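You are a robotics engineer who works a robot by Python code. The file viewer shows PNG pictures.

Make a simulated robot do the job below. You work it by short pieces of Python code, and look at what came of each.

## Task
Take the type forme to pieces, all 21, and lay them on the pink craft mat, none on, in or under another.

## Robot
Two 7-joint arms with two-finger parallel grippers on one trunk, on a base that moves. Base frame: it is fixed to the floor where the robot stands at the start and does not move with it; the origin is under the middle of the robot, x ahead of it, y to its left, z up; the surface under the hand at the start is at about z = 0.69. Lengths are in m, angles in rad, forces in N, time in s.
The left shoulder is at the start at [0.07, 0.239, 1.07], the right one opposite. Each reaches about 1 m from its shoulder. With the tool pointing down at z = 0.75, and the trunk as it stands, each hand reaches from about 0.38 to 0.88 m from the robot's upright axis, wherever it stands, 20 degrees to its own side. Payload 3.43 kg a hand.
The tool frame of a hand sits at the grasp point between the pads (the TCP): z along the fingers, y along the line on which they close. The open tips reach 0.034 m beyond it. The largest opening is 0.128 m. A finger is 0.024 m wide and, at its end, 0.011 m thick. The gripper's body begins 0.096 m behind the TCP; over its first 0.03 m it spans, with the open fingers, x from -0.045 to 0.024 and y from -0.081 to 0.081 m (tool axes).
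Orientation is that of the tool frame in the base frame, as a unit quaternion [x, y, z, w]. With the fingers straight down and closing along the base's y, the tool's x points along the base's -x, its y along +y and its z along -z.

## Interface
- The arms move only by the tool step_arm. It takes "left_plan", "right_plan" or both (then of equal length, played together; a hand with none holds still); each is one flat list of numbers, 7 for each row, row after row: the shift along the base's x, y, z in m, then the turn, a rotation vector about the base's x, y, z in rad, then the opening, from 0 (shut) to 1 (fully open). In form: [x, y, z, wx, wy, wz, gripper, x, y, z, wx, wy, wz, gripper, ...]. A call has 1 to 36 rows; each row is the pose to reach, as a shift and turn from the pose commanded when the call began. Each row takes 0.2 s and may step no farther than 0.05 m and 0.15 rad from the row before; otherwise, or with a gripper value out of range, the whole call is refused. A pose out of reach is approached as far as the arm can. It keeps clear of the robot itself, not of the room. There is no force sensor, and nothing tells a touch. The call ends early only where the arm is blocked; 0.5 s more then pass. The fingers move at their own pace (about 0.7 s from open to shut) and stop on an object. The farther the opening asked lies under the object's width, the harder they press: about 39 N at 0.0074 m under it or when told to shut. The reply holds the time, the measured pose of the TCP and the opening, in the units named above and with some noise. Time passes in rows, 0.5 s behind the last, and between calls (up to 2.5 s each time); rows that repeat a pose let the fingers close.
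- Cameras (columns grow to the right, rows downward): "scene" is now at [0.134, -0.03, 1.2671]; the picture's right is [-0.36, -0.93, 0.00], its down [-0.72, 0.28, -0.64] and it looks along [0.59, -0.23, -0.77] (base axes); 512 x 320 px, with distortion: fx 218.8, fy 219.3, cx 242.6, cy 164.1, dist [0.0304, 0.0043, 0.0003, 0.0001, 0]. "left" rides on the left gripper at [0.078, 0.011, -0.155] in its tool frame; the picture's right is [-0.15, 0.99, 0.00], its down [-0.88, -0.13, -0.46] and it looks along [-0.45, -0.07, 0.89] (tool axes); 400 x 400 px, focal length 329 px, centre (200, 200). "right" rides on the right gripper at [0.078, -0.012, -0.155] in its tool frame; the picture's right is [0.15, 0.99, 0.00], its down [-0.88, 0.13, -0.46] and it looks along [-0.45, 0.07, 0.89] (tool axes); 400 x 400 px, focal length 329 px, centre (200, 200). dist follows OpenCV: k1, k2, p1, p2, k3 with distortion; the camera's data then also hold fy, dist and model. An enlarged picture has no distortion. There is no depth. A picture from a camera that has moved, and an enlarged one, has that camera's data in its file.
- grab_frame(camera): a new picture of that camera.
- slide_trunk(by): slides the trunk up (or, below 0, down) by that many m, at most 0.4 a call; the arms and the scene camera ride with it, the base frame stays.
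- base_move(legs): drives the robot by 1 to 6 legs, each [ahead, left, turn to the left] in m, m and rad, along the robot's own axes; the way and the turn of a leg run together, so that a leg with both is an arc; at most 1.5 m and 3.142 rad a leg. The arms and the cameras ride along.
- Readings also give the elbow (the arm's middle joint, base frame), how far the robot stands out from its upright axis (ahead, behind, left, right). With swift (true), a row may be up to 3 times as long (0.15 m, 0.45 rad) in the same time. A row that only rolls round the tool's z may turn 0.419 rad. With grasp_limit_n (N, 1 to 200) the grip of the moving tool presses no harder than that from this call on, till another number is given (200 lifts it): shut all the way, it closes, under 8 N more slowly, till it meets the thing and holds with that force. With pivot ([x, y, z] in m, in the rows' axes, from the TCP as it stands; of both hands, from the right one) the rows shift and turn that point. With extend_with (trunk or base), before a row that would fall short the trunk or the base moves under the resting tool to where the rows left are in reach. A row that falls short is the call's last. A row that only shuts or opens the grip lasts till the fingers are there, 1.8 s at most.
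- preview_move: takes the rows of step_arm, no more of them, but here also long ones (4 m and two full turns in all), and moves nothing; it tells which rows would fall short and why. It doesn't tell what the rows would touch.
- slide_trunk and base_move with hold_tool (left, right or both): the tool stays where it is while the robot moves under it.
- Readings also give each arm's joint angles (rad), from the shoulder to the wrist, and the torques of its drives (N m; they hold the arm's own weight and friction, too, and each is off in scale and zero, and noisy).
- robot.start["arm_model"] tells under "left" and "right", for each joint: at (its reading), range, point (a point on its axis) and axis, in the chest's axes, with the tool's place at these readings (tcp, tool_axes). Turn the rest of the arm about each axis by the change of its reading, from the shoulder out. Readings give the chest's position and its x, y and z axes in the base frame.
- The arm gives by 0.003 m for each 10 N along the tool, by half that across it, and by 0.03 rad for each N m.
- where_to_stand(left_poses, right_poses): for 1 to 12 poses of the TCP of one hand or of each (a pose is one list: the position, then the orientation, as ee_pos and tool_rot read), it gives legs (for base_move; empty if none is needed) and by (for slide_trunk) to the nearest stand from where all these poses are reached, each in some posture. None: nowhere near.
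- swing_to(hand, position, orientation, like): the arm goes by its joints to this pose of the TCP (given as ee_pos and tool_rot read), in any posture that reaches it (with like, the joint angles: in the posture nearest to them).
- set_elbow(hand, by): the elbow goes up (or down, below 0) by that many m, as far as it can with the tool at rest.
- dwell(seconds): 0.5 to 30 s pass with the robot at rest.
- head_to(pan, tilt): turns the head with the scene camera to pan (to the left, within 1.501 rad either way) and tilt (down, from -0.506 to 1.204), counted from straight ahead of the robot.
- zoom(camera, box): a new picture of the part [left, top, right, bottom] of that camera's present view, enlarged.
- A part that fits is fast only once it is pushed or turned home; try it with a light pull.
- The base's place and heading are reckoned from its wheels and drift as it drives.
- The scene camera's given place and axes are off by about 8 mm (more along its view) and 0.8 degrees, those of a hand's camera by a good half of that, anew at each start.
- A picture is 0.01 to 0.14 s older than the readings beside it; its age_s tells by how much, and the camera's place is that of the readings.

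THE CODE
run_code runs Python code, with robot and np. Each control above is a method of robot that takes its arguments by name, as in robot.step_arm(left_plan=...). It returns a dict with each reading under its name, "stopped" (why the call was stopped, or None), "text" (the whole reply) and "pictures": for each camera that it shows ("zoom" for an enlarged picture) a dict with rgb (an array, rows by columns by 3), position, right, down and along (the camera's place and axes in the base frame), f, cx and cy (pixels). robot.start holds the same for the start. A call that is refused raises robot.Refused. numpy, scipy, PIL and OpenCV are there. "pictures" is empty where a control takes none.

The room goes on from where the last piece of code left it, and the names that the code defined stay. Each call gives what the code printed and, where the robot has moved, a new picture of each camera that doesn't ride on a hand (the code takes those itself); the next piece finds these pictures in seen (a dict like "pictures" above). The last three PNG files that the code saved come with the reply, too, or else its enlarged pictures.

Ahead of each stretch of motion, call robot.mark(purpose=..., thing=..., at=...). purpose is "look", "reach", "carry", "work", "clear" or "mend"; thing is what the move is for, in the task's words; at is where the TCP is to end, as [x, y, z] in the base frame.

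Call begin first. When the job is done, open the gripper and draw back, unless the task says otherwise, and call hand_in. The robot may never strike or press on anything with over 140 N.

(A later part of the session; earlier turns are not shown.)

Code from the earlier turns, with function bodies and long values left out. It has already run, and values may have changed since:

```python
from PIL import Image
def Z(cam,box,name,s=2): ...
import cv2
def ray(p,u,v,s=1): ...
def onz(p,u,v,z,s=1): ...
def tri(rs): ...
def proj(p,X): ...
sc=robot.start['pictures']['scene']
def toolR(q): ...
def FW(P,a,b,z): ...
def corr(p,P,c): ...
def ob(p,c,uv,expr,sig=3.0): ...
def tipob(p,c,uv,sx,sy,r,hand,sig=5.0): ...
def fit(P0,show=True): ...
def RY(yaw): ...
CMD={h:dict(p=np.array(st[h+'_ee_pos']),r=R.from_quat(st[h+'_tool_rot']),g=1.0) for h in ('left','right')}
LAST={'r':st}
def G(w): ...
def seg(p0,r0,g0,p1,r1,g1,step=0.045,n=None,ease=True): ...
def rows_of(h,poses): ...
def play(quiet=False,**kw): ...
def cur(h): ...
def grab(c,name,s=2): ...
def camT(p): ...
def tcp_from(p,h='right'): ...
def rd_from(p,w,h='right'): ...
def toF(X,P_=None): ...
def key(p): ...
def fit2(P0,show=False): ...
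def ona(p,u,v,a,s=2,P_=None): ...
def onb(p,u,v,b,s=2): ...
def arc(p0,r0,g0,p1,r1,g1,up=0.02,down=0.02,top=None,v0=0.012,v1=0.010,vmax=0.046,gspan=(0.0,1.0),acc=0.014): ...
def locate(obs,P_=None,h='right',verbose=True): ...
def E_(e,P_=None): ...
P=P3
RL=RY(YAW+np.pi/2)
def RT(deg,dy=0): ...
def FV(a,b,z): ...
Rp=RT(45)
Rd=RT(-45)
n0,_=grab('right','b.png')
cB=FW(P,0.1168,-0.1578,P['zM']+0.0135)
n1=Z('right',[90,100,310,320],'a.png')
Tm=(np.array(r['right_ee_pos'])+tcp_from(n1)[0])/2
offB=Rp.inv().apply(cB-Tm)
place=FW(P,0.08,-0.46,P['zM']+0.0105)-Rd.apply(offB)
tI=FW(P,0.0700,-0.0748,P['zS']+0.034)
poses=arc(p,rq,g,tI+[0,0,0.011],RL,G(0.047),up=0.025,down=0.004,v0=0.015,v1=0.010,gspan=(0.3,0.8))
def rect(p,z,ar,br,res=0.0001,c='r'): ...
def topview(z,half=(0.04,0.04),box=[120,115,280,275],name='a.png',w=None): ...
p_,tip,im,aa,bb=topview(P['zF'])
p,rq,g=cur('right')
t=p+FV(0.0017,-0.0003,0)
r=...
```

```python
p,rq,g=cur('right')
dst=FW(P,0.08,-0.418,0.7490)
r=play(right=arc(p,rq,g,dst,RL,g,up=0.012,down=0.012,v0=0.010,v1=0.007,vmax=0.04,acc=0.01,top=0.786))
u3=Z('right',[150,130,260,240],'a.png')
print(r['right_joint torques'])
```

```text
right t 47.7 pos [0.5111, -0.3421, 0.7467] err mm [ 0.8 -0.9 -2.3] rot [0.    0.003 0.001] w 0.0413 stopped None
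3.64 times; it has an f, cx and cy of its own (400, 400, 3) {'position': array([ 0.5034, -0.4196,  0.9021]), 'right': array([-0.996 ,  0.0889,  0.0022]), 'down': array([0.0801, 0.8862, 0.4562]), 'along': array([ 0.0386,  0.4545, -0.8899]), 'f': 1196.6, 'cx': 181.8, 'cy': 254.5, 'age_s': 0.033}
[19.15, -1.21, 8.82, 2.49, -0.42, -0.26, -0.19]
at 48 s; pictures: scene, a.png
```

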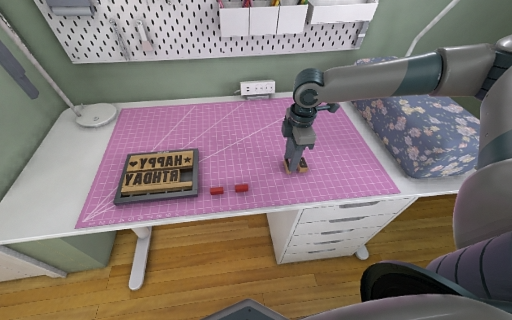

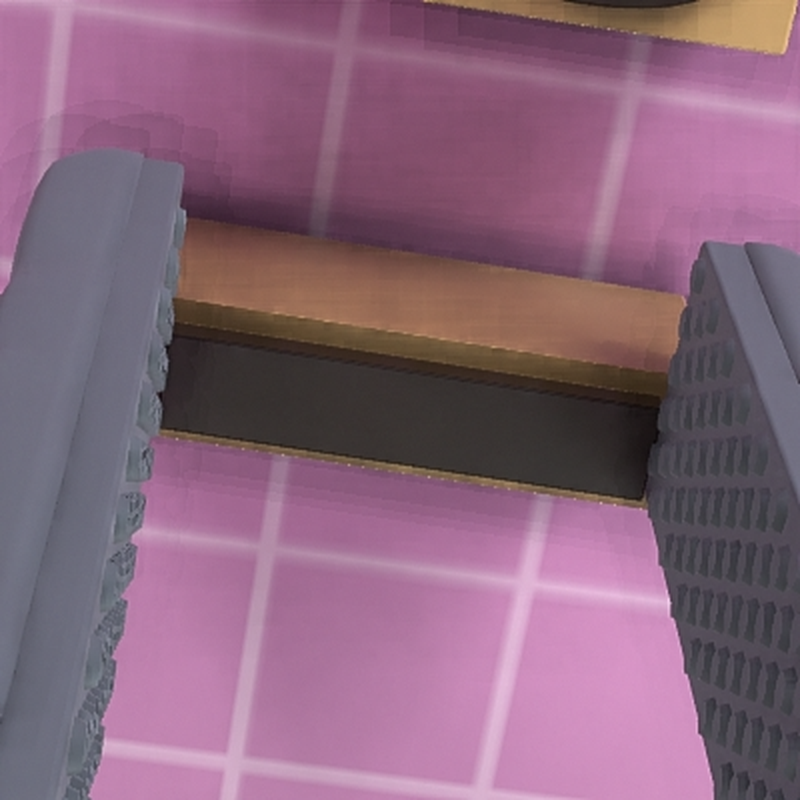

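```python
def grid_pitch(p,z,ar,br):
    im,aa,bb=rect(p,z,ar,br,res=0.0002)
    f=im.astype(np.float32);pink=(f[...,0]>f[...,1]+12)&(f[...,2]>f[...,1]+5)&(f[...,0]>110)
    pink=cv2.erode(pink.astype(np.uint8),np.ones((9,9)))>0
    gch=f[...,1];hp=(gch-cv2.medianBlur(im[...,1],31))*pink
    hp=np.clip(hp,0,40)
    Am,Bm=np.meshgrid(aa,bb,indexing='ij');m=hp>6;w=hp[m];A_=Am[m];B_=Bm[m]
    best=(0,0,0)
    for th in np.arange(-0.012,0.0121,0.002):
        x=A_*np.cos(th)+B_*np.sin(th)
        h,e=np.histogram(x,bins=np.arange(x.min(),x.max(),0.0001),weights=w);c=(e[1:]+e[:-1])/2
        ps=np.arange(0.0235,0.027,0.00001)
        sc_=sum(np.abs(np.exp(2j*np.pi*k*c[None]/ps[:,None])@h) for k in (1,2,3,4))
        i=sc_.argmax()
        if sc_[i]>best[0]: best=(sc_[i],ps[i],th)
    return best[1]
def matgap(p=None,pitch=None):
    p=p or robot.grab_frame(camera='right')['pictures']['right']
    T,Rt=tcp_from(p);tip=toF(T+Rt@[0,0,0.034]);q=corr(p,P,'r')
    pt=grid_pitch(p,P['zM'],(tip[0]-0.12,tip[0]+0.12),(tip[1]-0.11,tip[1]+0.03))
    H=q['position'][2]-P['zM']
    return pt,tip[2]-P['zM'],(tip[2]-P['zM'])+H*((pitch or PITCH)/pt-1)
PITCH=0.0252
print(matgap())
print(grid_pitch(sc,P['zM'],(0,0.3),(-0.5,-0.15)) if False else '')
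# calibration from the picture in which the hand's place was fixed on the frame's corners
pp=dict(n0)
print([ (k,round(P[k],4)) for k in ('zM','zS')])
im,aa,bb=rect(sc,P['zM'],(-0.06,0.48),(-0.74,0.21),res=0.001,c='s');Image.fromarray(im).save('a.png')
grab('right','b.png');
```

```text
(np.float64(0.025149999999999933), np.float64(0.019570643973489066), np.float64(0.01997881062948469))

[('zM', np.float64(0.6939)), ('zS', np.float64(0.7176))]
at 48 s; pictures: a.png, b.png
```

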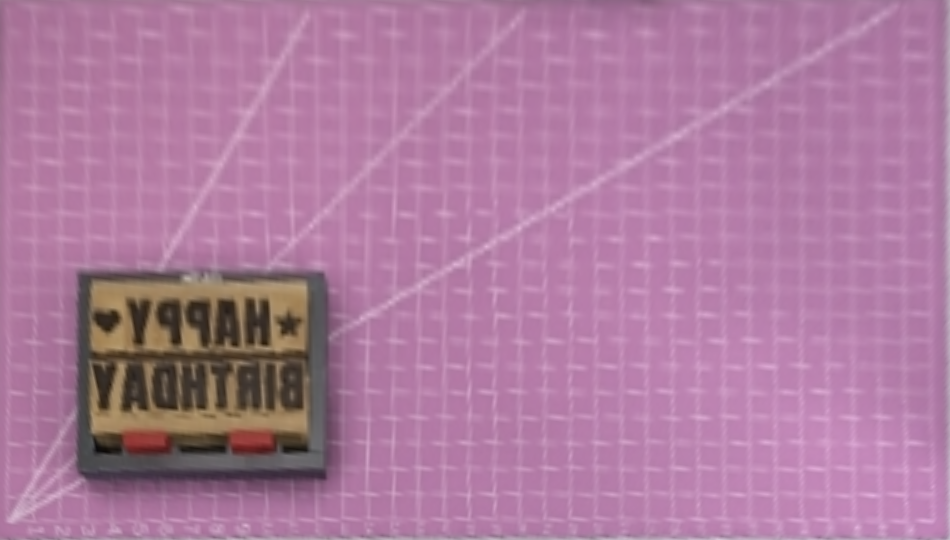

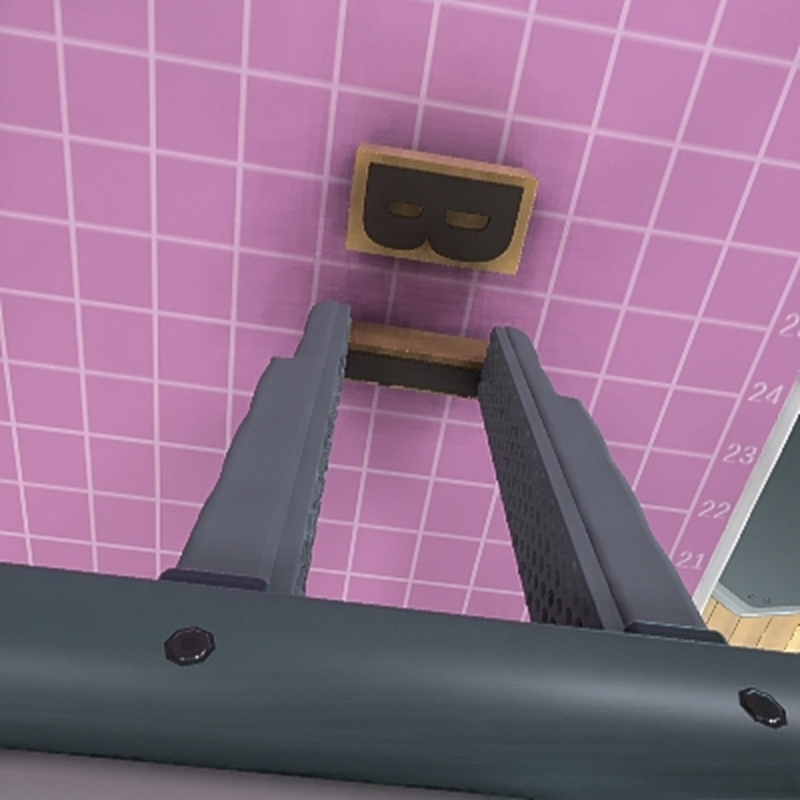

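```python
from scipy import ndimage as ndi
def detect(name='a.png',L=0.042,maxw=0.036):
    p,tip,im,aa,bb=topview(P['zF'],name=None)
    w=LAST['r']['right_width']
    f=cv2.GaussianBlur(im,(3,3),0).astype(np.float32)
    tan=(f[...,0]-f[...,2])>0.33*f[...,0]
    tan&=f[...,0]>95
    dark=(~tan)&(f.max(2)<110)&(f[...,0]>=f[...,2]-2)&(f.max(2)>10)
    dark=ndi.binary_opening(dark,np.ones((7,7)))
    lab,n=ndi.label(dark);c=[]
    for i,sl in enumerate(ndi.find_objects(lab),1):
        a1,a0=aa[sl[0].start],aa[sl[0].stop-1];b1,b0=bb[sl[1].start],bb[sl[1].stop-1]
        if abs(a1-a0-L)<0.003 and 0.006<b1-b0<maxw and sl[1].start>0: c.append((abs((b0+b1)/2-tip[1]),a0,a1,b0,b1,i))
    o=im.copy()
    def px(a,b): return (int(round((bb[0]-b)/1e-4)),int(round((aa[0]-a)/1e-4)))
    for s in (1,-1): cv2.rectangle(o,px(tip[0]+s*w/2,tip[1]+0.012),px(tip[0]+s*(w/2+0.011),tip[1]-0.012),(0,255,0),1)
    out=None
    if c:
        _,a0,a1,b0,b1,i=min(c);cv2.rectangle(o,px(a1,b1),px(a0,b0),(255,0,0),1);out=(a0,a1,b0,b1)
    if name: Image.fromarray(o).save(name)
    print('tip',tip,'glyph',None if out is None else np.array(out),None if out is None else round(out[1]-out[0],4))
    return tip,out
def release_and_hover(prev,name,a,b,w=0.047,wopen=0.048):
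    p,rq,g=cur('right')
    robot.mark(purpose='clear',thing=prev,at=(p+[0,0,0.012]).tolist())
    play(right=[(p,rq,G(wopen))])
    t=FW(P,a,b,P['zS']+0.034)
    robot.mark(purpose='reach',thing=name,at=t.tolist())
    return play(right=arc(p,rq,G(wopen),t+[0,0,0.011],RL,G(w),up=0.008,down=0.004,v0=0.012,v1=0.010,gspan=(0.2,0.8),top=0.782))
def grip_face(tip,gl,L=0.042,bc=None,ztip=0.7178,force=14):
    a0,a1,b0,b1=gl
    if bc is None: bc=min((b0+b1)/2+0.0005,b1-0.012)
    p,rq,g=cur('right')
    d=np.array([(a0+a1)/2-tip[0],bc-tip[1]]);print('correction mm',(d*1000).round(1))
    if np.abs(d).max()>0.008: raise RuntimeError('far off')
    t=p+FV(d[0],d[1],0);t[2]=ztip+0.034
    rows=([(t+[0,0,0.009],rq,g)] if np.abs(d).max()>0.002 else [])+[(t+[0,0,0.005],rq,g),(t+[0,0,0.001],rq,g),(t,rq,g),(t,rq,G(L-0.008))]
    r=play(right=rows,grasp_limit_n=force)
    return r
def carry(name,a,b,z=0.7492):
    dst=FW(P,a,b,z);robot.mark(purpose='carry',thing=name,at=dst.tolist())
    p,rq,g=cur('right')
    return play(right=arc(p,rq,g,dst,RL,g,up=0.022,down=0.012,v0=0.007,v1=0.007,vmax=0.04,acc=0.01,top=0.786))
def pair(p1,p2,name):
    Image.fromarray(np.hstack([p1['rgb'],p2['rgb']])).resize((1200,600),Image.LANCZOS).save(name)
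def zz(): return robot.zoom(camera='right',box=[145,120,265,240])['pictures']['zoom']
def letter(prev,name,a,b,da,db,L=0.042,w=0.047,img='a.png',img2='b.png',wopen=0.048):
    release_and_hover(prev,name,a,b,w,wopen)
    tip,gl=detect(img,L)
    if gl is None: print('not found');return False
    r=grip_face(tip,gl,L)
    u1=zz()
    err=r['right_ee_pos'][2]-CMD['right']['p'][2]
    if not (L-0.003<r['right_width']<L+0.001) or r['right_ee_pos'][2]>0.7548:
        Image.fromarray(u1['rgb']).resize((800,800)).save(img2);print('check the grip');return False
    r=carry(name,da,db)
    u2=zz();pair(u1,u2,img2);mg=matgap();print('mat gap',mg)
    return L-0.003<r['right_width']<L+0.001 and mg[2]<0.0215
print(letter('sort I','sort R',0.0712,-0.0488,0.08,-0.378))
```

```text
right t 48.2 pos [0.511, -0.342, 0.7467] err mm [ 0.7 -0.8 -2.3] rot [0.    0.003 0.001] w 0.0482 stopped None
right t 51.6 pos [0.5899, 0.0195, 0.7635] err mm [ 0.6 -0.1  0.9] rot [-0.002 -0.001  0.003] w 0.0473 stopped None
tip [ 0.0725 -0.0492  0.729 ] glyph None None
not found
False
at 52 s; pictures: scene, a.png
```

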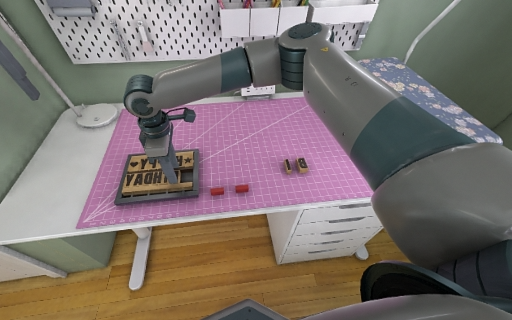

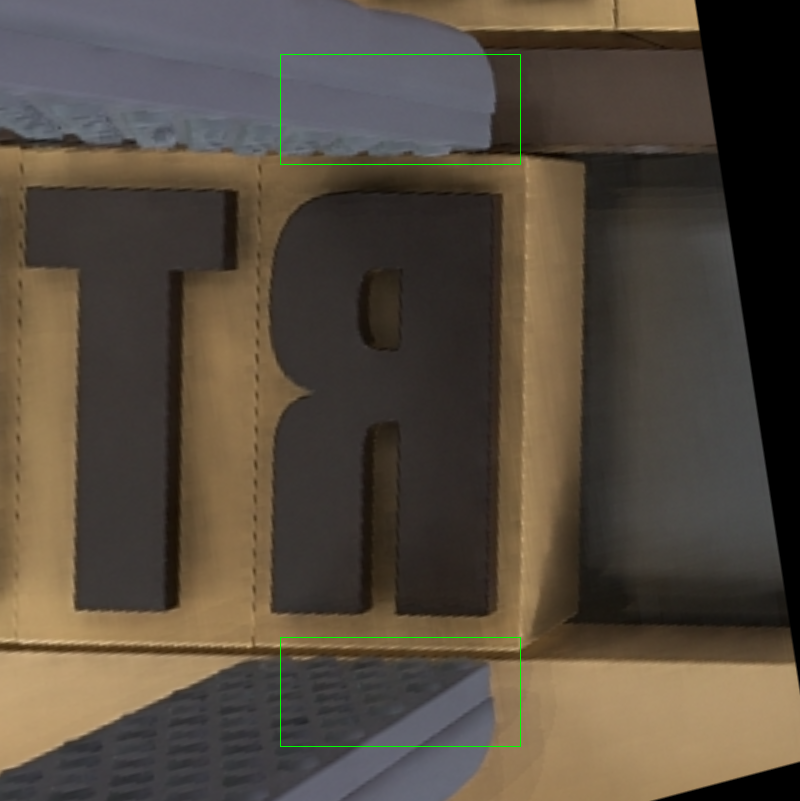

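```python
def detect(name='a.png',L=0.042,maxw=0.036):
    p,tip,im,aa,bb=topview(P['zF'],name=None)
    w=LAST['r']['right_width']
    f=cv2.GaussianBlur(im,(5,5),0).astype(np.float32)
    ch=(f[...,0]-f[...,2])/np.maximum(f[...,0],1)
    dark=(ch<0.31)&(ch>-0.03)&(f.max(2)<115)&(f.max(2)>10)
    dark=ndi.binary_opening(dark,np.ones((9,9)))
    lab,n=ndi.label(dark);c=[]
    for i,sl in enumerate(ndi.find_objects(lab),1):
        a1,a0=aa[sl[0].start],aa[sl[0].stop-1];b1,b0=bb[sl[1].start],bb[sl[1].stop-1]
        if abs(a1-a0-L)<0.003 and 0.006<b1-b0<maxw and sl[1].start>0 and abs((b0+b1)/2-tip[1])<0.012: c.append((abs((b0+b1)/2-tip[1]),a0,a1,b0,b1,i))
    o=im.copy()
    def px(a,b): return (int(round((bb[0]-b)/1e-4)),int(round((aa[0]-a)/1e-4)))
    for s in (1,-1): cv2.rectangle(o,px(tip[0]+s*w/2,tip[1]+0.012),px(tip[0]+s*(w/2+0.011),tip[1]-0.012),(0,255,0),1)
    out=None
    if c:
        _,a0,a1,b0,b1,i=min(c);cv2.rectangle(o,px(a1,b1),px(a0,b0),(255,0,0),1);out=(a0,a1,b0,b1)
    if name: Image.fromarray(o).resize((600,600),Image.LANCZOS).save(name)
    print('tip',tip,'glyph',None if out is None else np.array(out),None if out is None else round(out[1]-out[0],4))
    return tip,out
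def take(name,da,db,L=0.042,img='a.png',img2='b.png',bc=None):
    tip,gl=detect(img,L)
    if gl is None: print('not found');return False
    r=grip_face(tip,gl,L,bc)
    u1=zz()
    if not (L-0.003<r['right_width']<L+0.001) or r['right_ee_pos'][2]>0.7548:
        Image.fromarray(u1['rgb']).resize((800,800)).save(img2);print('check the grip');return False
    r=carry(name,da,db)
    u2=zz();pair(u1,u2,img2);mg=matgap();print('mat gap',np.array(mg))
    return bool(L-0.003<r['right_width']<L+0.001 and mg[2]<0.0215)
print(take('sort R',0.08,-0.378))
```

```text
tip [ 0.0725 -0.0492  0.729 ] glyph [ 0.0514  0.0932 -0.0584 -0.0365] 0.0418
correction mm [-0.2  0.7]
right t 53.4 pos [0.5891, 0.0215, 0.7544] err mm [-0.2  1.2  2.6] rot [-0.003  0.     0.003] w 0.041 stopped None
right t 57.5 pos [0.5191, -0.3012, 0.7486] err mm [-0.7  1.1 -0.6] rot [-0.003  0.     0.003] w 0.0411 stopped None
mat gap [0.0251 0.0205 0.0212]
True
at 57 s; pictures: scene, a.png, b.png
```

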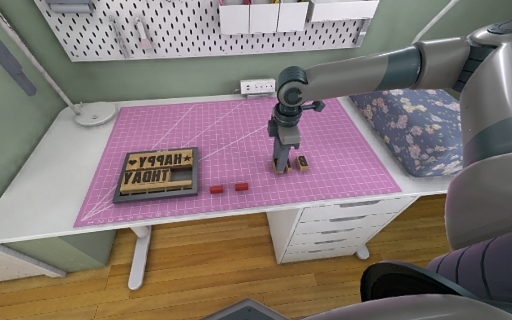

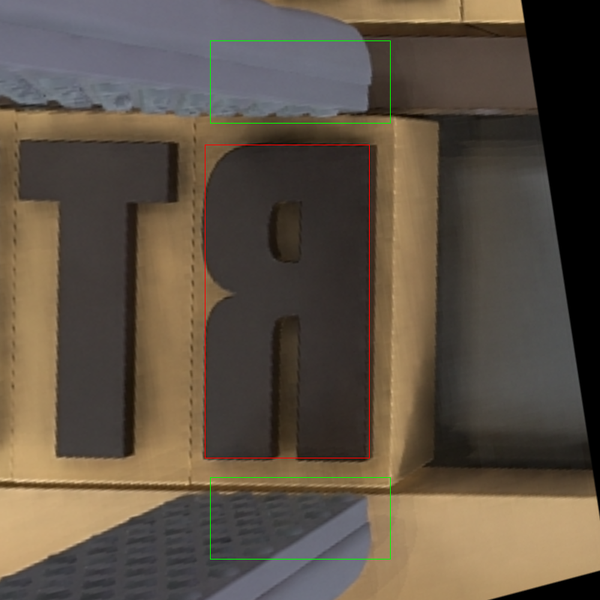

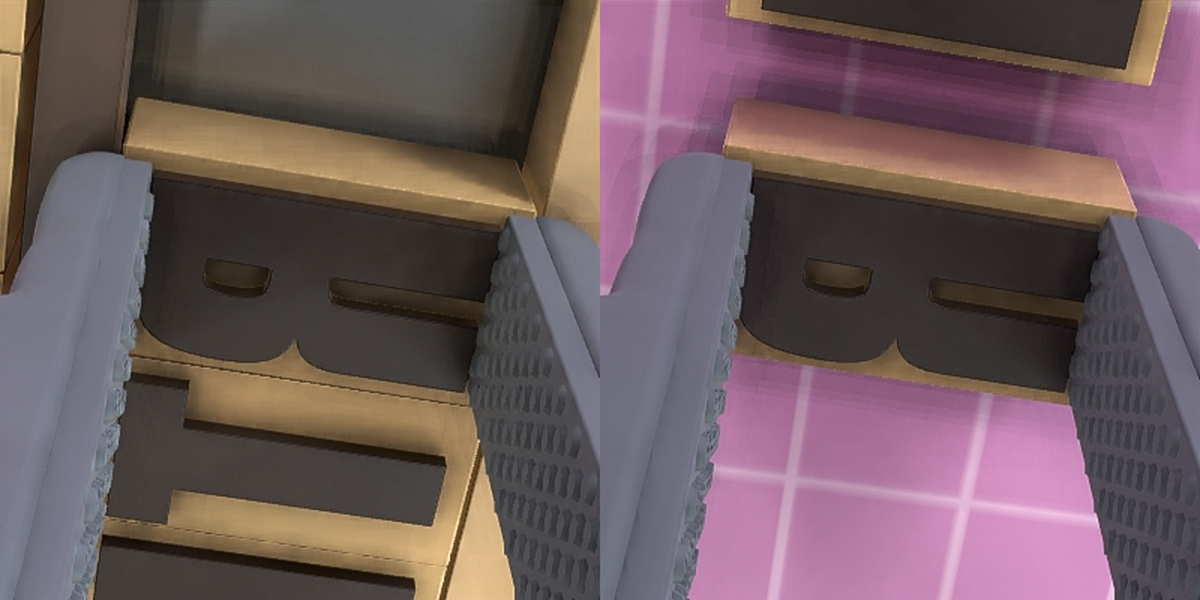

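```python
p,rq,g=cur('right')
r=play(right=[(p+[0,0,-0.002],rq,g)])
print(np.array(matgap()),r['right_joint torques'])
release_and_hover('sort R','sort T',0.0718,-0.0238)
_take=take
def carry(name,a,b,z=0.7478):
    dst=FW(P,a,b,z);robot.mark(purpose='carry',thing=name,at=dst.tolist())
    p,rq,g=cur('right')
    return play(right=arc(p,rq,g,dst,RL,g,up=0.022,down=0.012,v0=0.007,v1=0.007,vmax=0.04,acc=0.01,top=0.786))
grip_face.__defaults__=(0.042,None,0.7184,14)
print(take('sort T',0.08,-0.336))
```

```text
right t 58.2 pos [0.5197, -0.3014, 0.7469] err mm [-0.1  0.9 -0.3] rot [-0.003  0.     0.003] w 0.0411 stopped None
[0.0251 0.0187 0.0197] [19.5, -0.67, 8.35, 1.73, -0.52, -0.21, -0.21]
right t 58.8 pos [0.5196, -0.3012, 0.7468] err mm [-0.2  1.1 -0.4] rot [-0.003  0.     0.003] w 0.0481 stopped None
right t 62.3 pos [0.5958, 0.0434, 0.7613] err mm [-0.  -0.3 -1.3] rot [-0.003  0.     0.003] w 0.048 stopped None
tip [ 0.0713 -0.024   0.7286] glyph [ 0.0497  0.0917 -0.0301 -0.0105] 0.042
correction mm [-0.6  1.5]
right t 64.1 pos [0.5954, 0.0472, 0.7537] err mm [-0.2  1.9  1.3] rot [-0.002 -0.001  0.001] w 0.0413 stopped None
right t 68.2 pos [0.5294, -0.2624, 0.7472] err mm [-0.4 -0.9 -0.6] rot [-0.003  0.     0.001] w 0.0412 stopped None
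mat gap [0.0252 0.0195 0.0197]
True
at 68 s; pictures: scene, a.png, b.png
```

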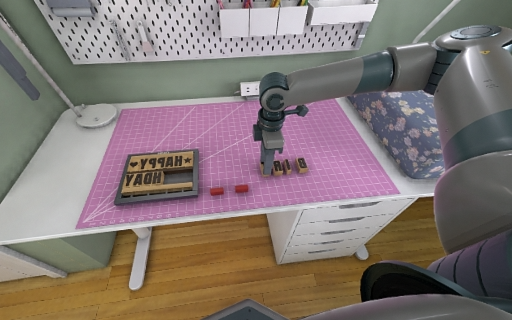

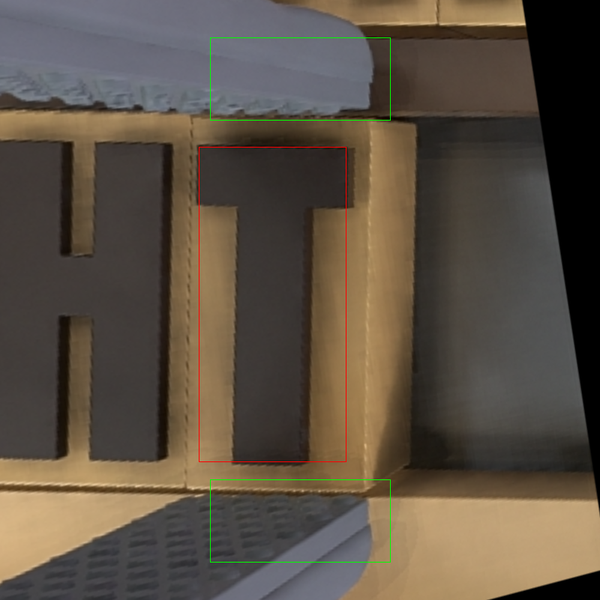

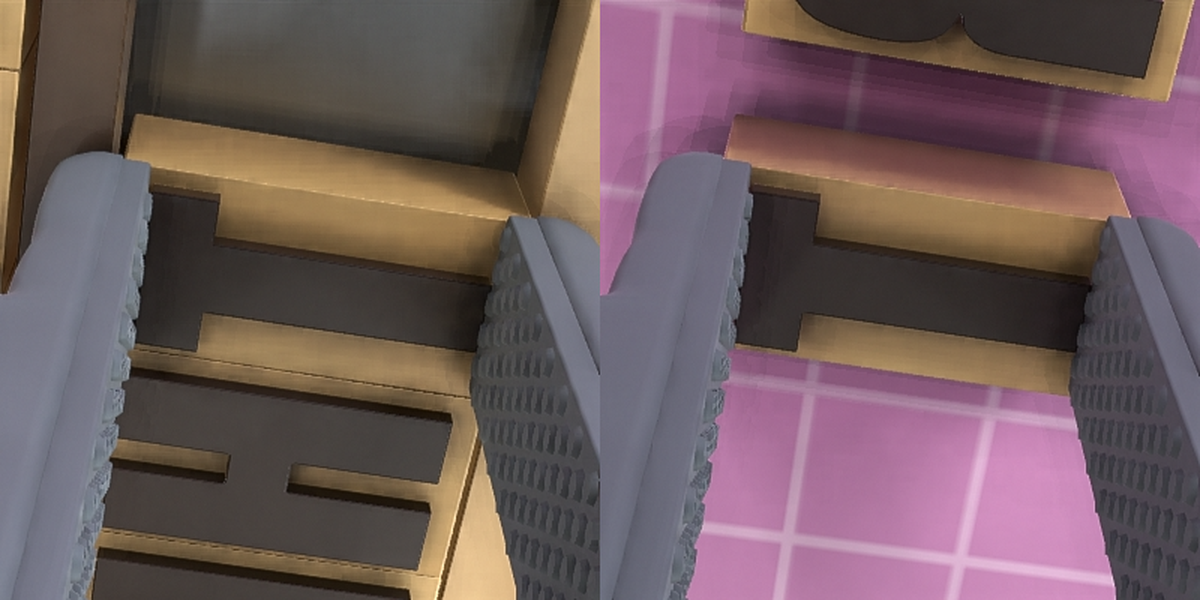

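```python
def settle():
    g_=matgap()[2]
    if 0.0206<g_<0.025:
        p,rq,g=cur('right');play(right=[(p+[0,0,-(g_-0.0195)],rq,g)]);print('lowered',np.array(matgap()))
release_and_hover('sort T','sort H',0.0715,0.0030)
ok=take('sort H',0.08,-0.294,img='a.png',img2='b.png');print(ok)
if ok:
    settle()
    release_and_hover('sort H','sort D',0.0715,0.0300)
    ok=take('sort D',0.08,-0.252,img='a.png',img2='c.png');print(ok)
```

```text
right t 68.8 pos [0.5295, -0.262, 0.7471] err mm [-0.3 -0.5 -0.7] rot [-0.003  0.     0.001] w 0.0483 stopped None
right t 72.4 pos [0.6022, 0.0702, 0.7622] err mm [ 0.3  0.4 -0.4] rot [0.002 0.004 0.001] w 0.0474 stopped None
tip [0.0708 0.0038 0.7279] glyph [ 0.0514  0.0931 -0.0066  0.0159] 0.0417
correction mm [1.4 0.1]
right t 74.4 pos [0.6025, 0.0719, 0.7527] err mm [-0.8  2.3  0.3] rot [-0.002 -0.001  0.001] w 0.0414 stopped None
right t 78.3 pos [0.5402, -0.2202, 0.7488] err mm [0.5 0.5 1. ] rot [-0.002  0.003  0.001] w 0.0414 stopped None
mat gap [0.0251 0.0194 0.0198]
True
right t 78.9 pos [0.5403, -0.2189, 0.7473] err mm [ 0.6  1.8 -0.5] rot [-0.002  0.003  0.001] w 0.0484 stopped None
right t 82.1 pos [0.6071, 0.0971, 0.7623] err mm [-1.2  1.  -0.3] rot [ 0.002 -0.003 -0.002] w 0.0473 stopped None
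tip [0.071  0.0303 0.7289] glyph [0.0516 0.0932 0.0212 0.0433] 0.0416
correction mm [1.4 1. ]
right t 83.9 pos [0.6092, 0.0966, 0.754] err mm [-0.7 -0.1  1.6] rot [-0.001  0.002 -0.004] w 0.0412 stopped None
right t 87.3 pos [0.5484, -0.1805, 0.7474] err mm [-1.3 -0.6 -0.4] rot [-0.003  0.     0.001] w 0.0408 stopped None
mat gap [0.0253 0.0201 0.0196]
True
at 87 s; pictures: scene, b.png, a.png, c.png
```

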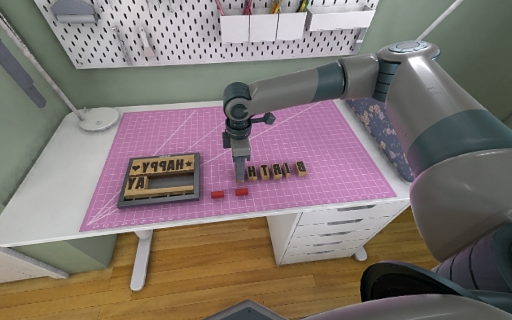

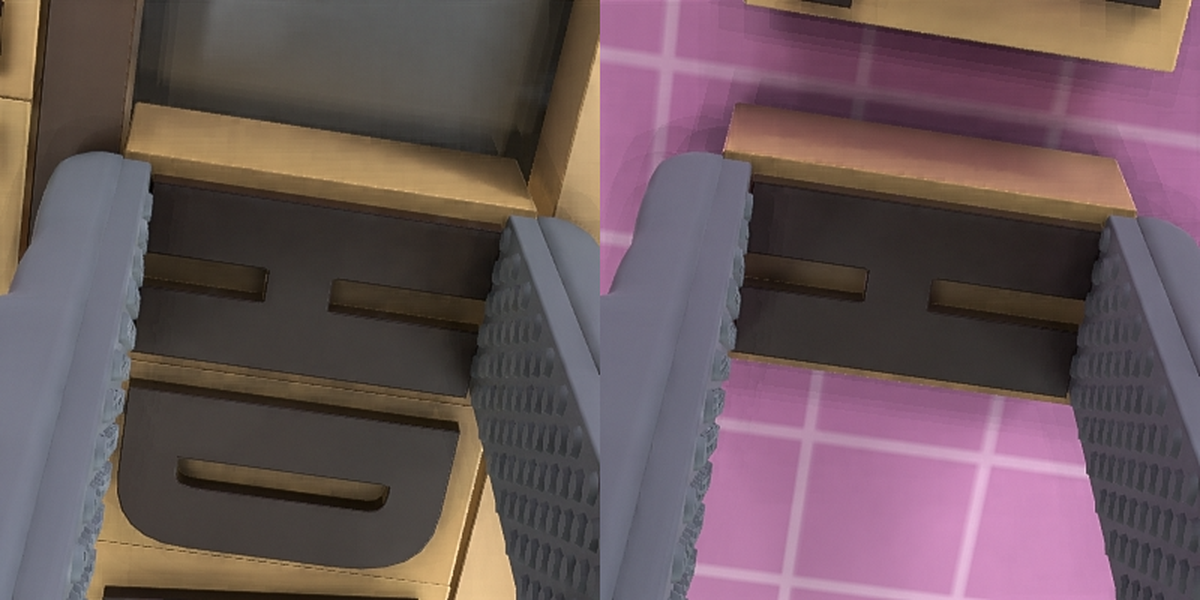

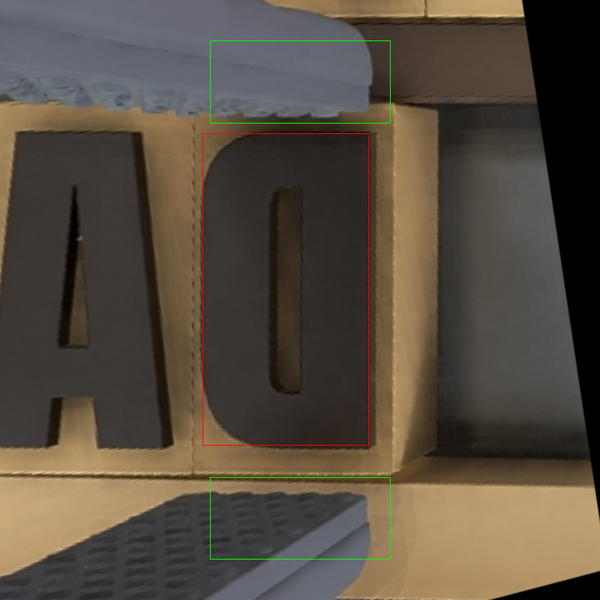

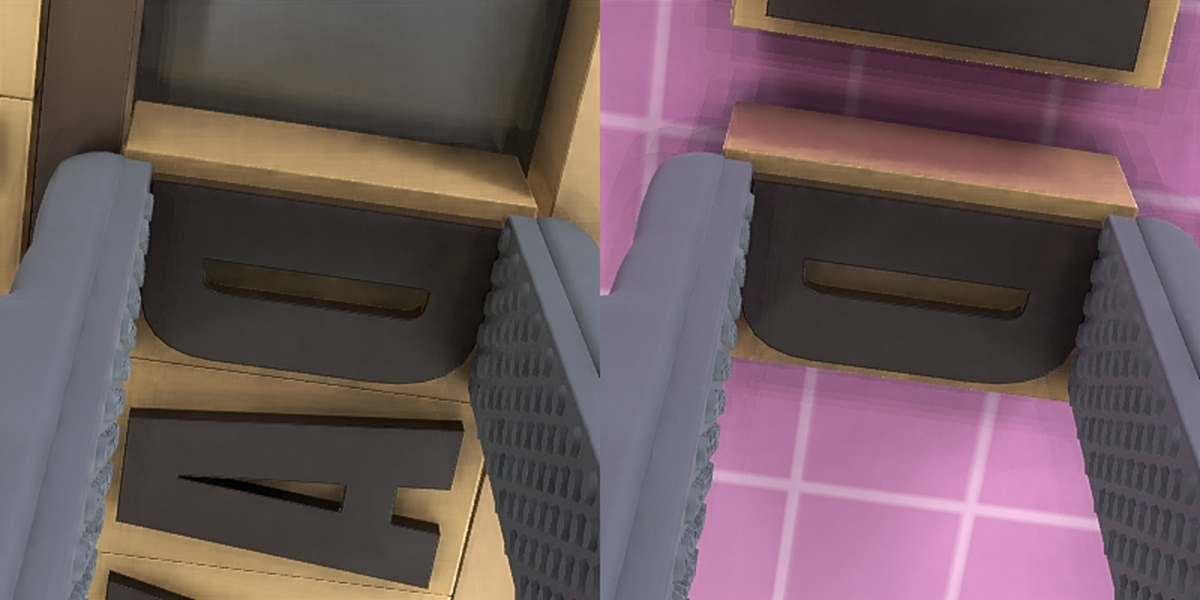

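```python
def release_and_hover(prev,name,a,b,w=0.047,wopen=0.048,left=None):
    p,rq,g=cur('right')
    robot.mark(purpose='clear',thing=prev,at=(p+[0,0,0.012]).tolist())
    play(right=[(p,rq,G(wopen))])
    t=FW(P,a,b,P['zS']+0.034)
    robot.mark(purpose='reach',thing=name,at=t.tolist())
    poses=arc(p,rq,G(wopen),t+[0,0,0.011],RL,G(w),up=0.008,down=0.004,v0=0.012,v1=0.010,gspan=(0.2,0.8),top=0.782)
    if left is not None:
        pl,rl,gl=cur('left')
        return play(right=poses,left=seg(pl,rl,gl,pl+left,rl,gl,n=7))
    return play(right=poses)
pl,rl,gl=cur('left');print(robot.preview_move(left_plan=rows_of('left',seg(pl,rl,gl,pl+[-0.03,0.065,0],rl,gl,n=7)))['text'])
release_and_hover('sort D','sort A',0.0722,0.0590,left=np.array([-0.03,0.065,0]))
ok=take('sort A',0.08,-0.210,img='a.png',img2='b.png');print(ok)
if ok:
    settle()
    release_and_hover('sort A','sort Y',0.0722,0.0875)
    ok=take('sort Y',0.08,-0.168,img='a.png',img2='c.png');print(ok)
```

```text
every row is in reach
right t 87.9 pos [0.548, -0.1807, 0.7474] err mm [-1.7 -0.8 -0.4] rot [-0.003  0.     0.001] w 0.0478 stopped None
left t 91.0 pos [0.6299, 0.3605, 1.0323] err mm [-0.5  1.5  0.8] rot [0. 0. 0.] w 0.1282 stopped None
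right t 91.0 pos [0.6151, 0.1253, 0.7617] err mm [-0.8  1.2 -0.9] rot [-0.004  0.002  0.001] w 0.0478 stopped None
tip [0.0708 0.0604 0.7291] glyph [0.0506 0.0924 0.0491 0.0722] 0.0418
correction mm [ 0.7 -0.2]
right t 92.9 pos [0.6156, 0.1234, 0.7527] err mm [-0.9 -0.3  0.3] rot [-0.001  0.002 -0.004] w 0.0414 stopped None
right t 96.2 pos [0.5585, -0.1378, 0.7476] err mm [-1.1  1.3 -0.2] rot [-0.003  0.    -0.002] w 0.0414 stopped None
mat gap [0.0252 0.0196 0.0196]
True
right t 96.8 pos [0.5589, -0.1382, 0.7475] err mm [-0.7  0.9 -0.3] rot [ 0.004 -0.002 -0.002] w 0.0484 stopped None
right t 99.3 pos [0.6222, 0.1532, 0.7623] err mm [-0.4  1.5 -0.3] rot [ 0.001 -0.002 -0.002] w 0.0474 stopped None
tip [0.0711 0.0886 0.7275] glyph [0.0512 0.0926 0.077  0.099 ] 0.0414
correction mm [ 0.8 -1.6]
right t 101.2 pos [0.6227, 0.1522, 0.7526] err mm [-0.3  2.2  0.2] rot [-0.002 -0.001 -0.002] w 0.0413 stopped None
right t 104.1 pos [0.5699, -0.0981, 0.7482] err mm [0.3 0.2 0.4] rot [-0.003  0.     0.   ] w 0.0412 stopped None
mat gap [0.0251 0.02   0.0208]
True
at 104 s; pictures: scene, b.png, a.png, c.png
```

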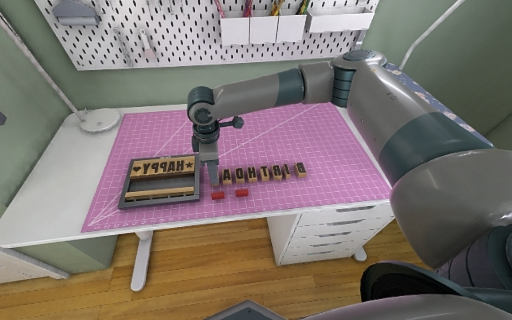

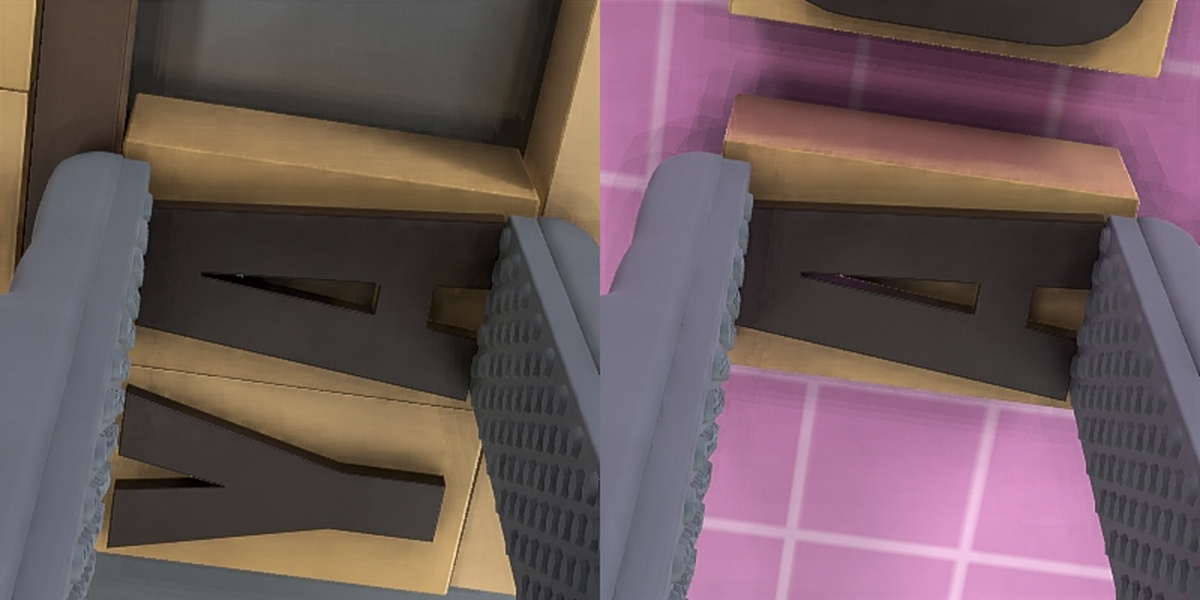

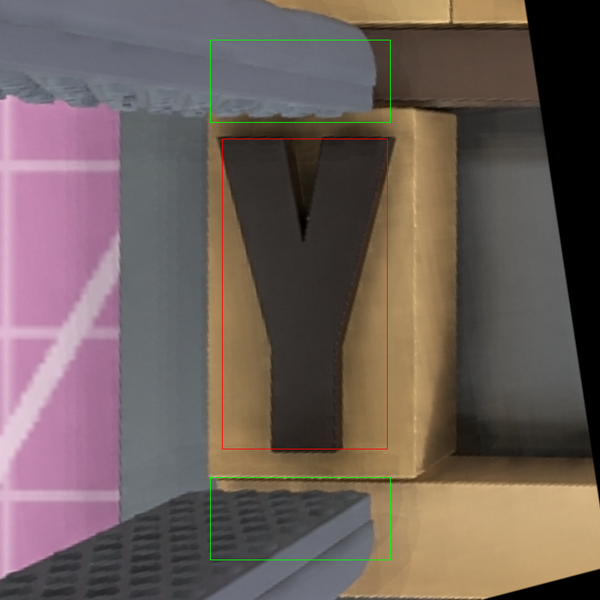

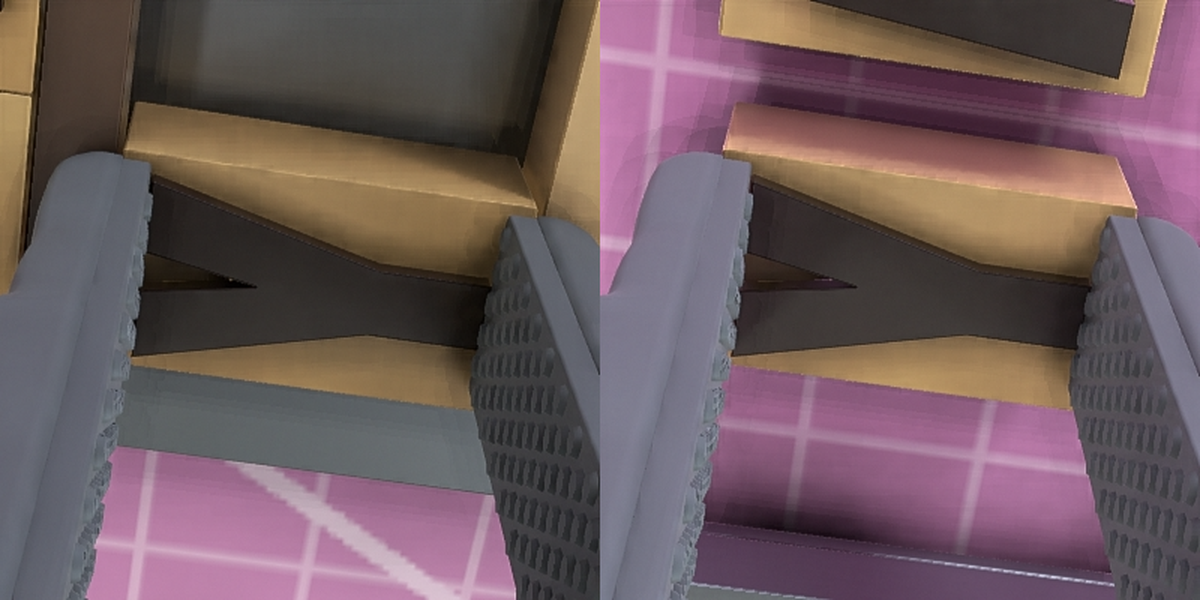

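```python
settle()
s2=robot.zoom(camera='scene',box=[114,148,210,212])['pictures']['zoom']
im,aa,bb=rect(s2,P['zF'],(-0.01,0.2),(-0.13,0.13),res=0.00025,c='s');Image.fromarray(im).save('a.png')
f=cv2.GaussianBlur(im,(3,3),0).astype(np.float32);ch=(f[...,0]-f[...,2])/np.maximum(f[...,0],1)
lab,n=ndi.label(ndi.binary_opening((ch<0.31)&(f.max(2)<115)&(f.max(2)>10),np.ones((3,3))))
for sl in ndi.find_objects(lab):
    x=np.array([aa[sl[0].stop-1],aa[sl[0].start],bb[sl[1].stop-1],bb[sl[1].start]])
    if x[1]-x[0]>0.02: print(x,(x[0]+x[1])/2,(x[2]+x[3])/2)
```

```text
right t 104.7 pos [0.5684, -0.0972, 0.7471] err mm [-1.2  1.1  0.6] rot [-0.004 -0.001  0.   ] w 0.0412 stopped None
lowered [0.0252 0.0199 0.0198]
[-0.01    0.18   -0.1298  0.113 ] 0.08499999999999991 -0.008375000000000132
[ 0.1122  0.1537 -0.0668 -0.045 ] 0.13299999999999995 -0.05587500000000016
[ 0.1122  0.1535 -0.01    0.0115] 0.13287499999999997 0.0007499999999998896
[ 0.1122  0.1535 -0.039  -0.016 ] 0.13287499999999997 -0.027500000000000135
[0.112  0.1532 0.0452 0.0657] 0.13262499999999994 0.05549999999999994
[0.1122 0.1532 0.0172 0.0382] 0.13274999999999995 0.027749999999999914
[ 0.1225  0.1425 -0.0968 -0.0748] 0.13249999999999995 -0.08575000000000019
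at 105 s; pictures: scene, a.png
```

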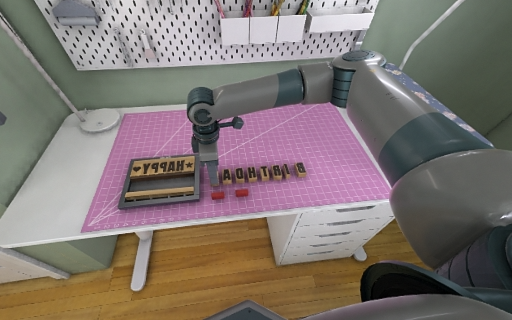

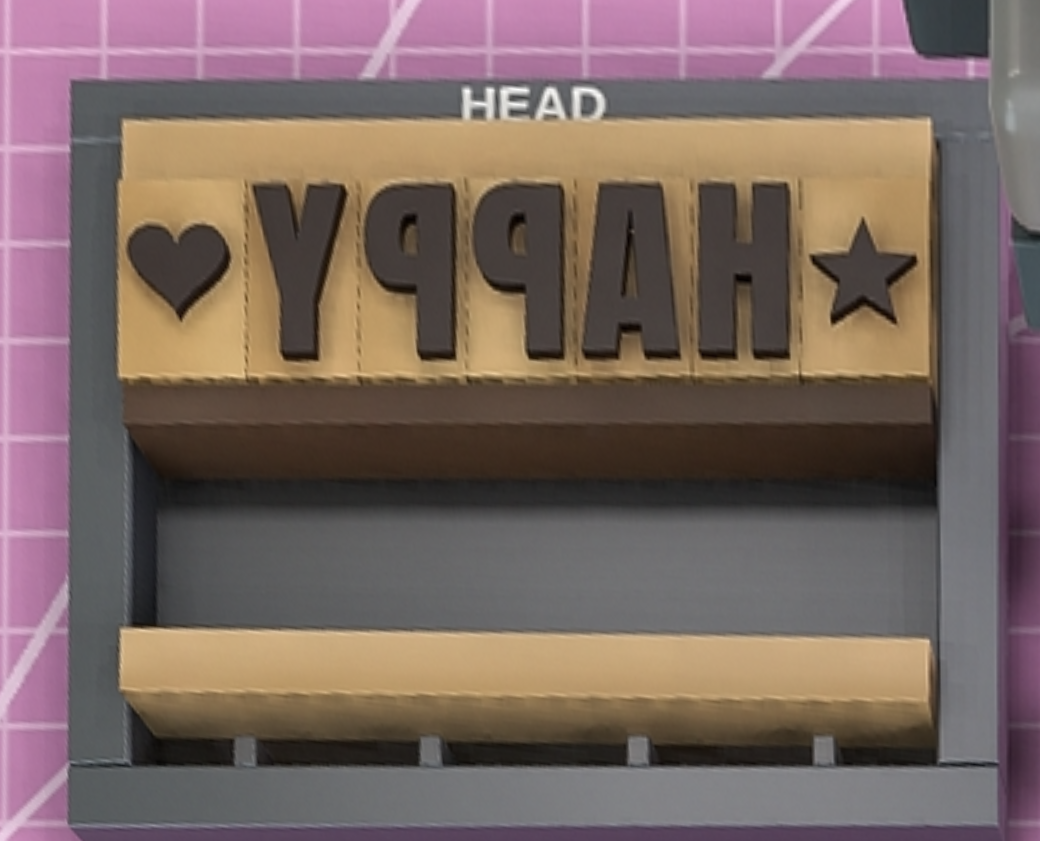

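```python
release_and_hover('sort Y','star sort',0.1322,-0.0857,w=0.033)
tip,gl=detect('a.png',L=0.023)
p_,tip,im,aa,bb=topview(P['zF'],name='b.png')
```

```text
right t 105.2 pos [0.5686, -0.0971, 0.747] err mm [-1.   1.2  0.5] rot [-0.003  0.     0.   ] w 0.0487 stopped None
right t 106.9 pos [0.6383, -0.0291, 0.7613] err mm [-1.5  1.6 -1.3] rot [-0.003  0.     0.   ] w 0.0331 stopped None
tip [ 0.1305 -0.0837  0.728 ] glyph [ 0.1221  0.144  -0.0959 -0.073 ] 0.0219
at 107 s; pictures: scene, a.png, b.png
```

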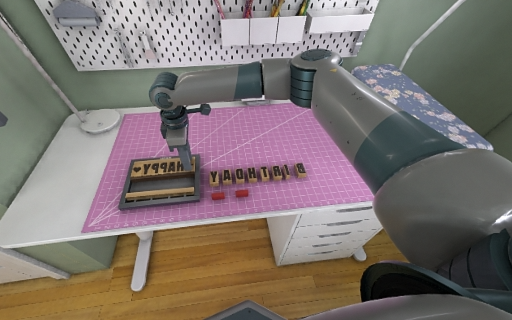

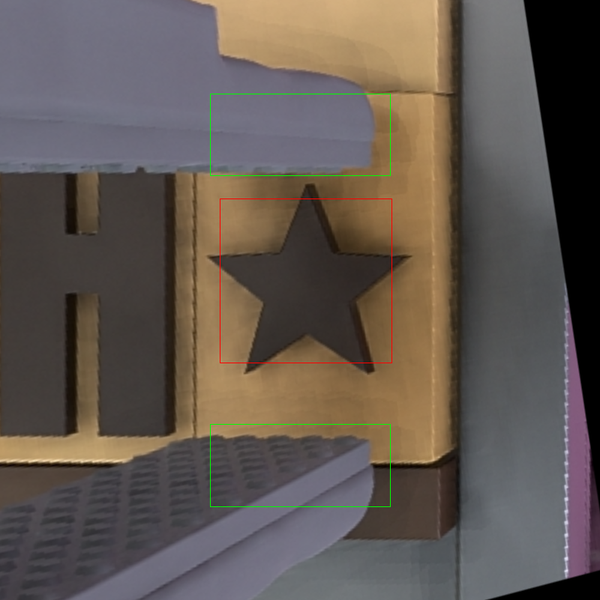

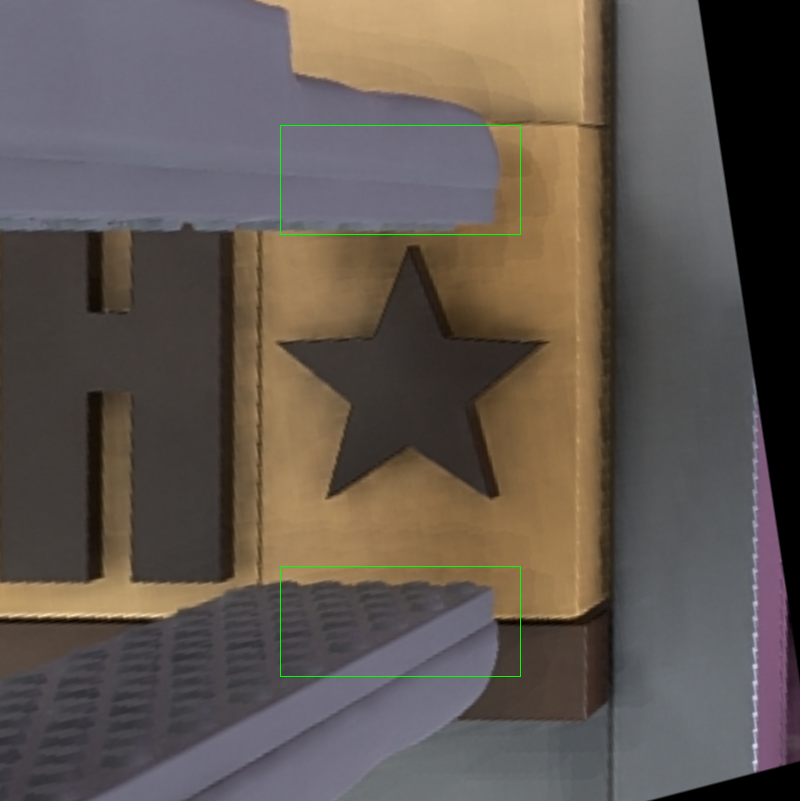

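```python
gl=(tip[0]-0.0099-0.0002,tip[0]+0.0155-0.0002,tip[1]-0.0142,tip[1]+0.0124)
r=grip_face(tip,gl,L=0.0254,bc=tip[1]-0.0015)
u1=zz();print(r['right_joint torques'])
if 0.021<r['right_width']<0.027 and r['right_ee_pos'][2]<0.7548:
    robot.mark(purpose='carry',thing='star sort',at=FW(P,0.165,-0.428,0.7478).tolist())
    p,rq,g=cur('right')
    r=play(right=seg(p,rq,g,p+[0,0,0.012],rq,g,n=2,ease=False))
pair(u1,zz(),'a.png')
```

```text
correction mm [ 2.6 -1.5]
right t 109.2 pos [0.6415, -0.032, 0.7532] err mm [-0.5  0.8  0.8] rot [0.    0.    0.001] w 0.0245 stopped None
[27.36, 0.47, 8.69, 1.68, -0.93, -0.04, -0.3]
right t 110.2 pos [0.6412, -0.0311, 0.7629] err mm [-0.8  1.7 -1.5] rot [-0.002  0.006  0.001] w 0.0246 stopped None
at 110 s; pictures: scene, a.png
```

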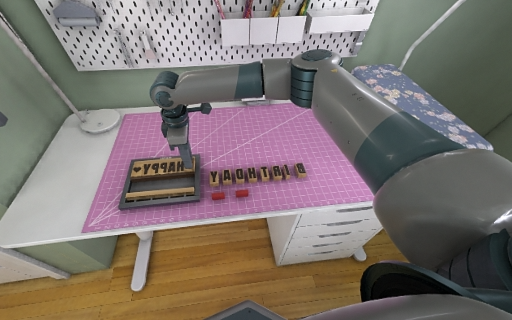

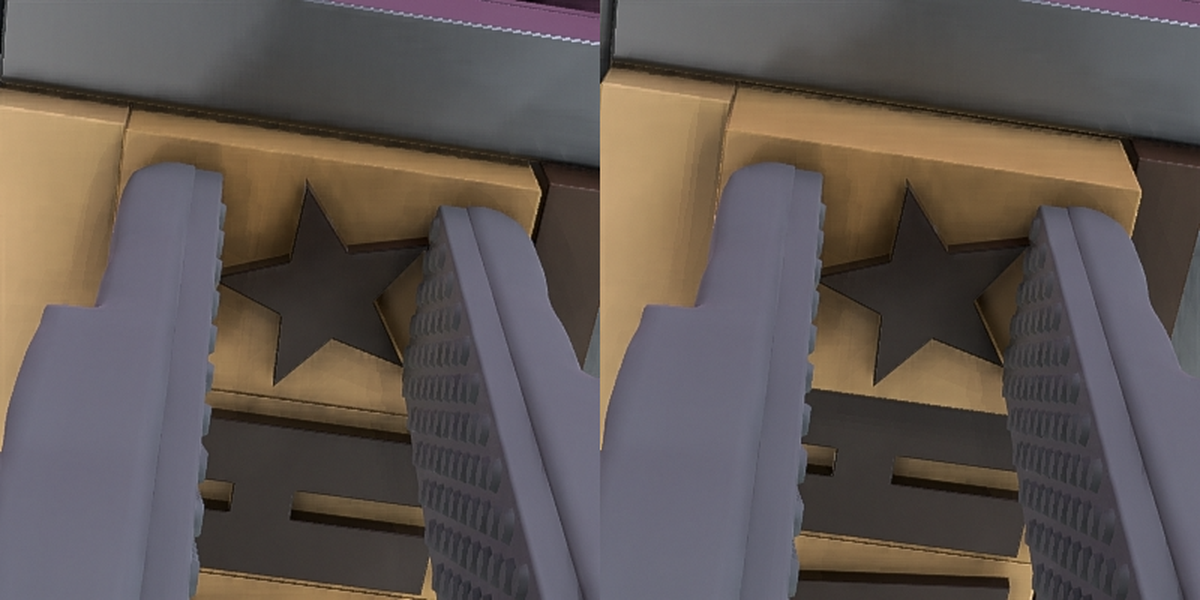

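```python
p,rq,g=cur('right')
dst=FW(P,0.165,-0.428,0.7476)
r=play(right=arc(p,rq,g,dst,RL,g,up=0.011,down=0.012,v0=0.009,v1=0.007,vmax=0.04,acc=0.01,top=0.786))
pair(u1,zz(),'c.png');mg=matgap();print(np.array(mg))
def carry(name,a,b,z=0.7475):
    dst=FW(P,a,b,z);robot.mark(purpose='carry',thing=name,at=dst.tolist())
    p,rq,g=cur('right')
    return play(right=arc(p,rq,g,dst,RL,g,up=0.022,down=0.012,v0=0.007,v1=0.007,vmax=0.04,acc=0.01,top=0.786))
if r['right_width']>0.022 and mg[2]<0.023:
    settle()
    release_and_hover('star sort','sort H',0.1328,-0.0572,wopen=0.034)
    ok=take('sort H',0.165,-0.382,img='a.png',img2='b.png');print(ok)
```

```text
right t 114.2 pos [0.5904, -0.3714, 0.7479] err mm [-0.1 -0.3  0.3] rot [-0.003  0.     0.001] w 0.0244 stopped None
[0.0252 0.0195 0.0193]
right t 114.8 pos [0.5904, -0.3713, 0.7479] err mm [-0.1 -0.2  0.3] rot [-0.003  0.     0.001] w 0.0342 stopped None
right t 117.5 pos [0.6468, -0.0021, 0.7596] err mm [-0.4  1.1 -3. ] rot [ 0.003  0.002 -0.002] w 0.0466 stopped None
tip [ 0.1315 -0.0578  0.7278] glyph [ 0.1118  0.1536 -0.0669 -0.0447] 0.0418
correction mm [1.2 1.1]
right t 119.3 pos [0.649, -0.0014, 0.7528] err mm [0.4 1.  0.4] rot [-0.002 -0.001 -0.002] w 0.0411 stopped None
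right t 122.8 pos [0.6037, -0.3255, 0.7468] err mm [ 2.3  0.9 -0.7] rot [-0.002 -0.001 -0.002] w 0.0411 stopped None
mat gap [0.0253 0.0197 0.0191]
True
at 123 s; pictures: scene, c.png, a.png, b.png
```

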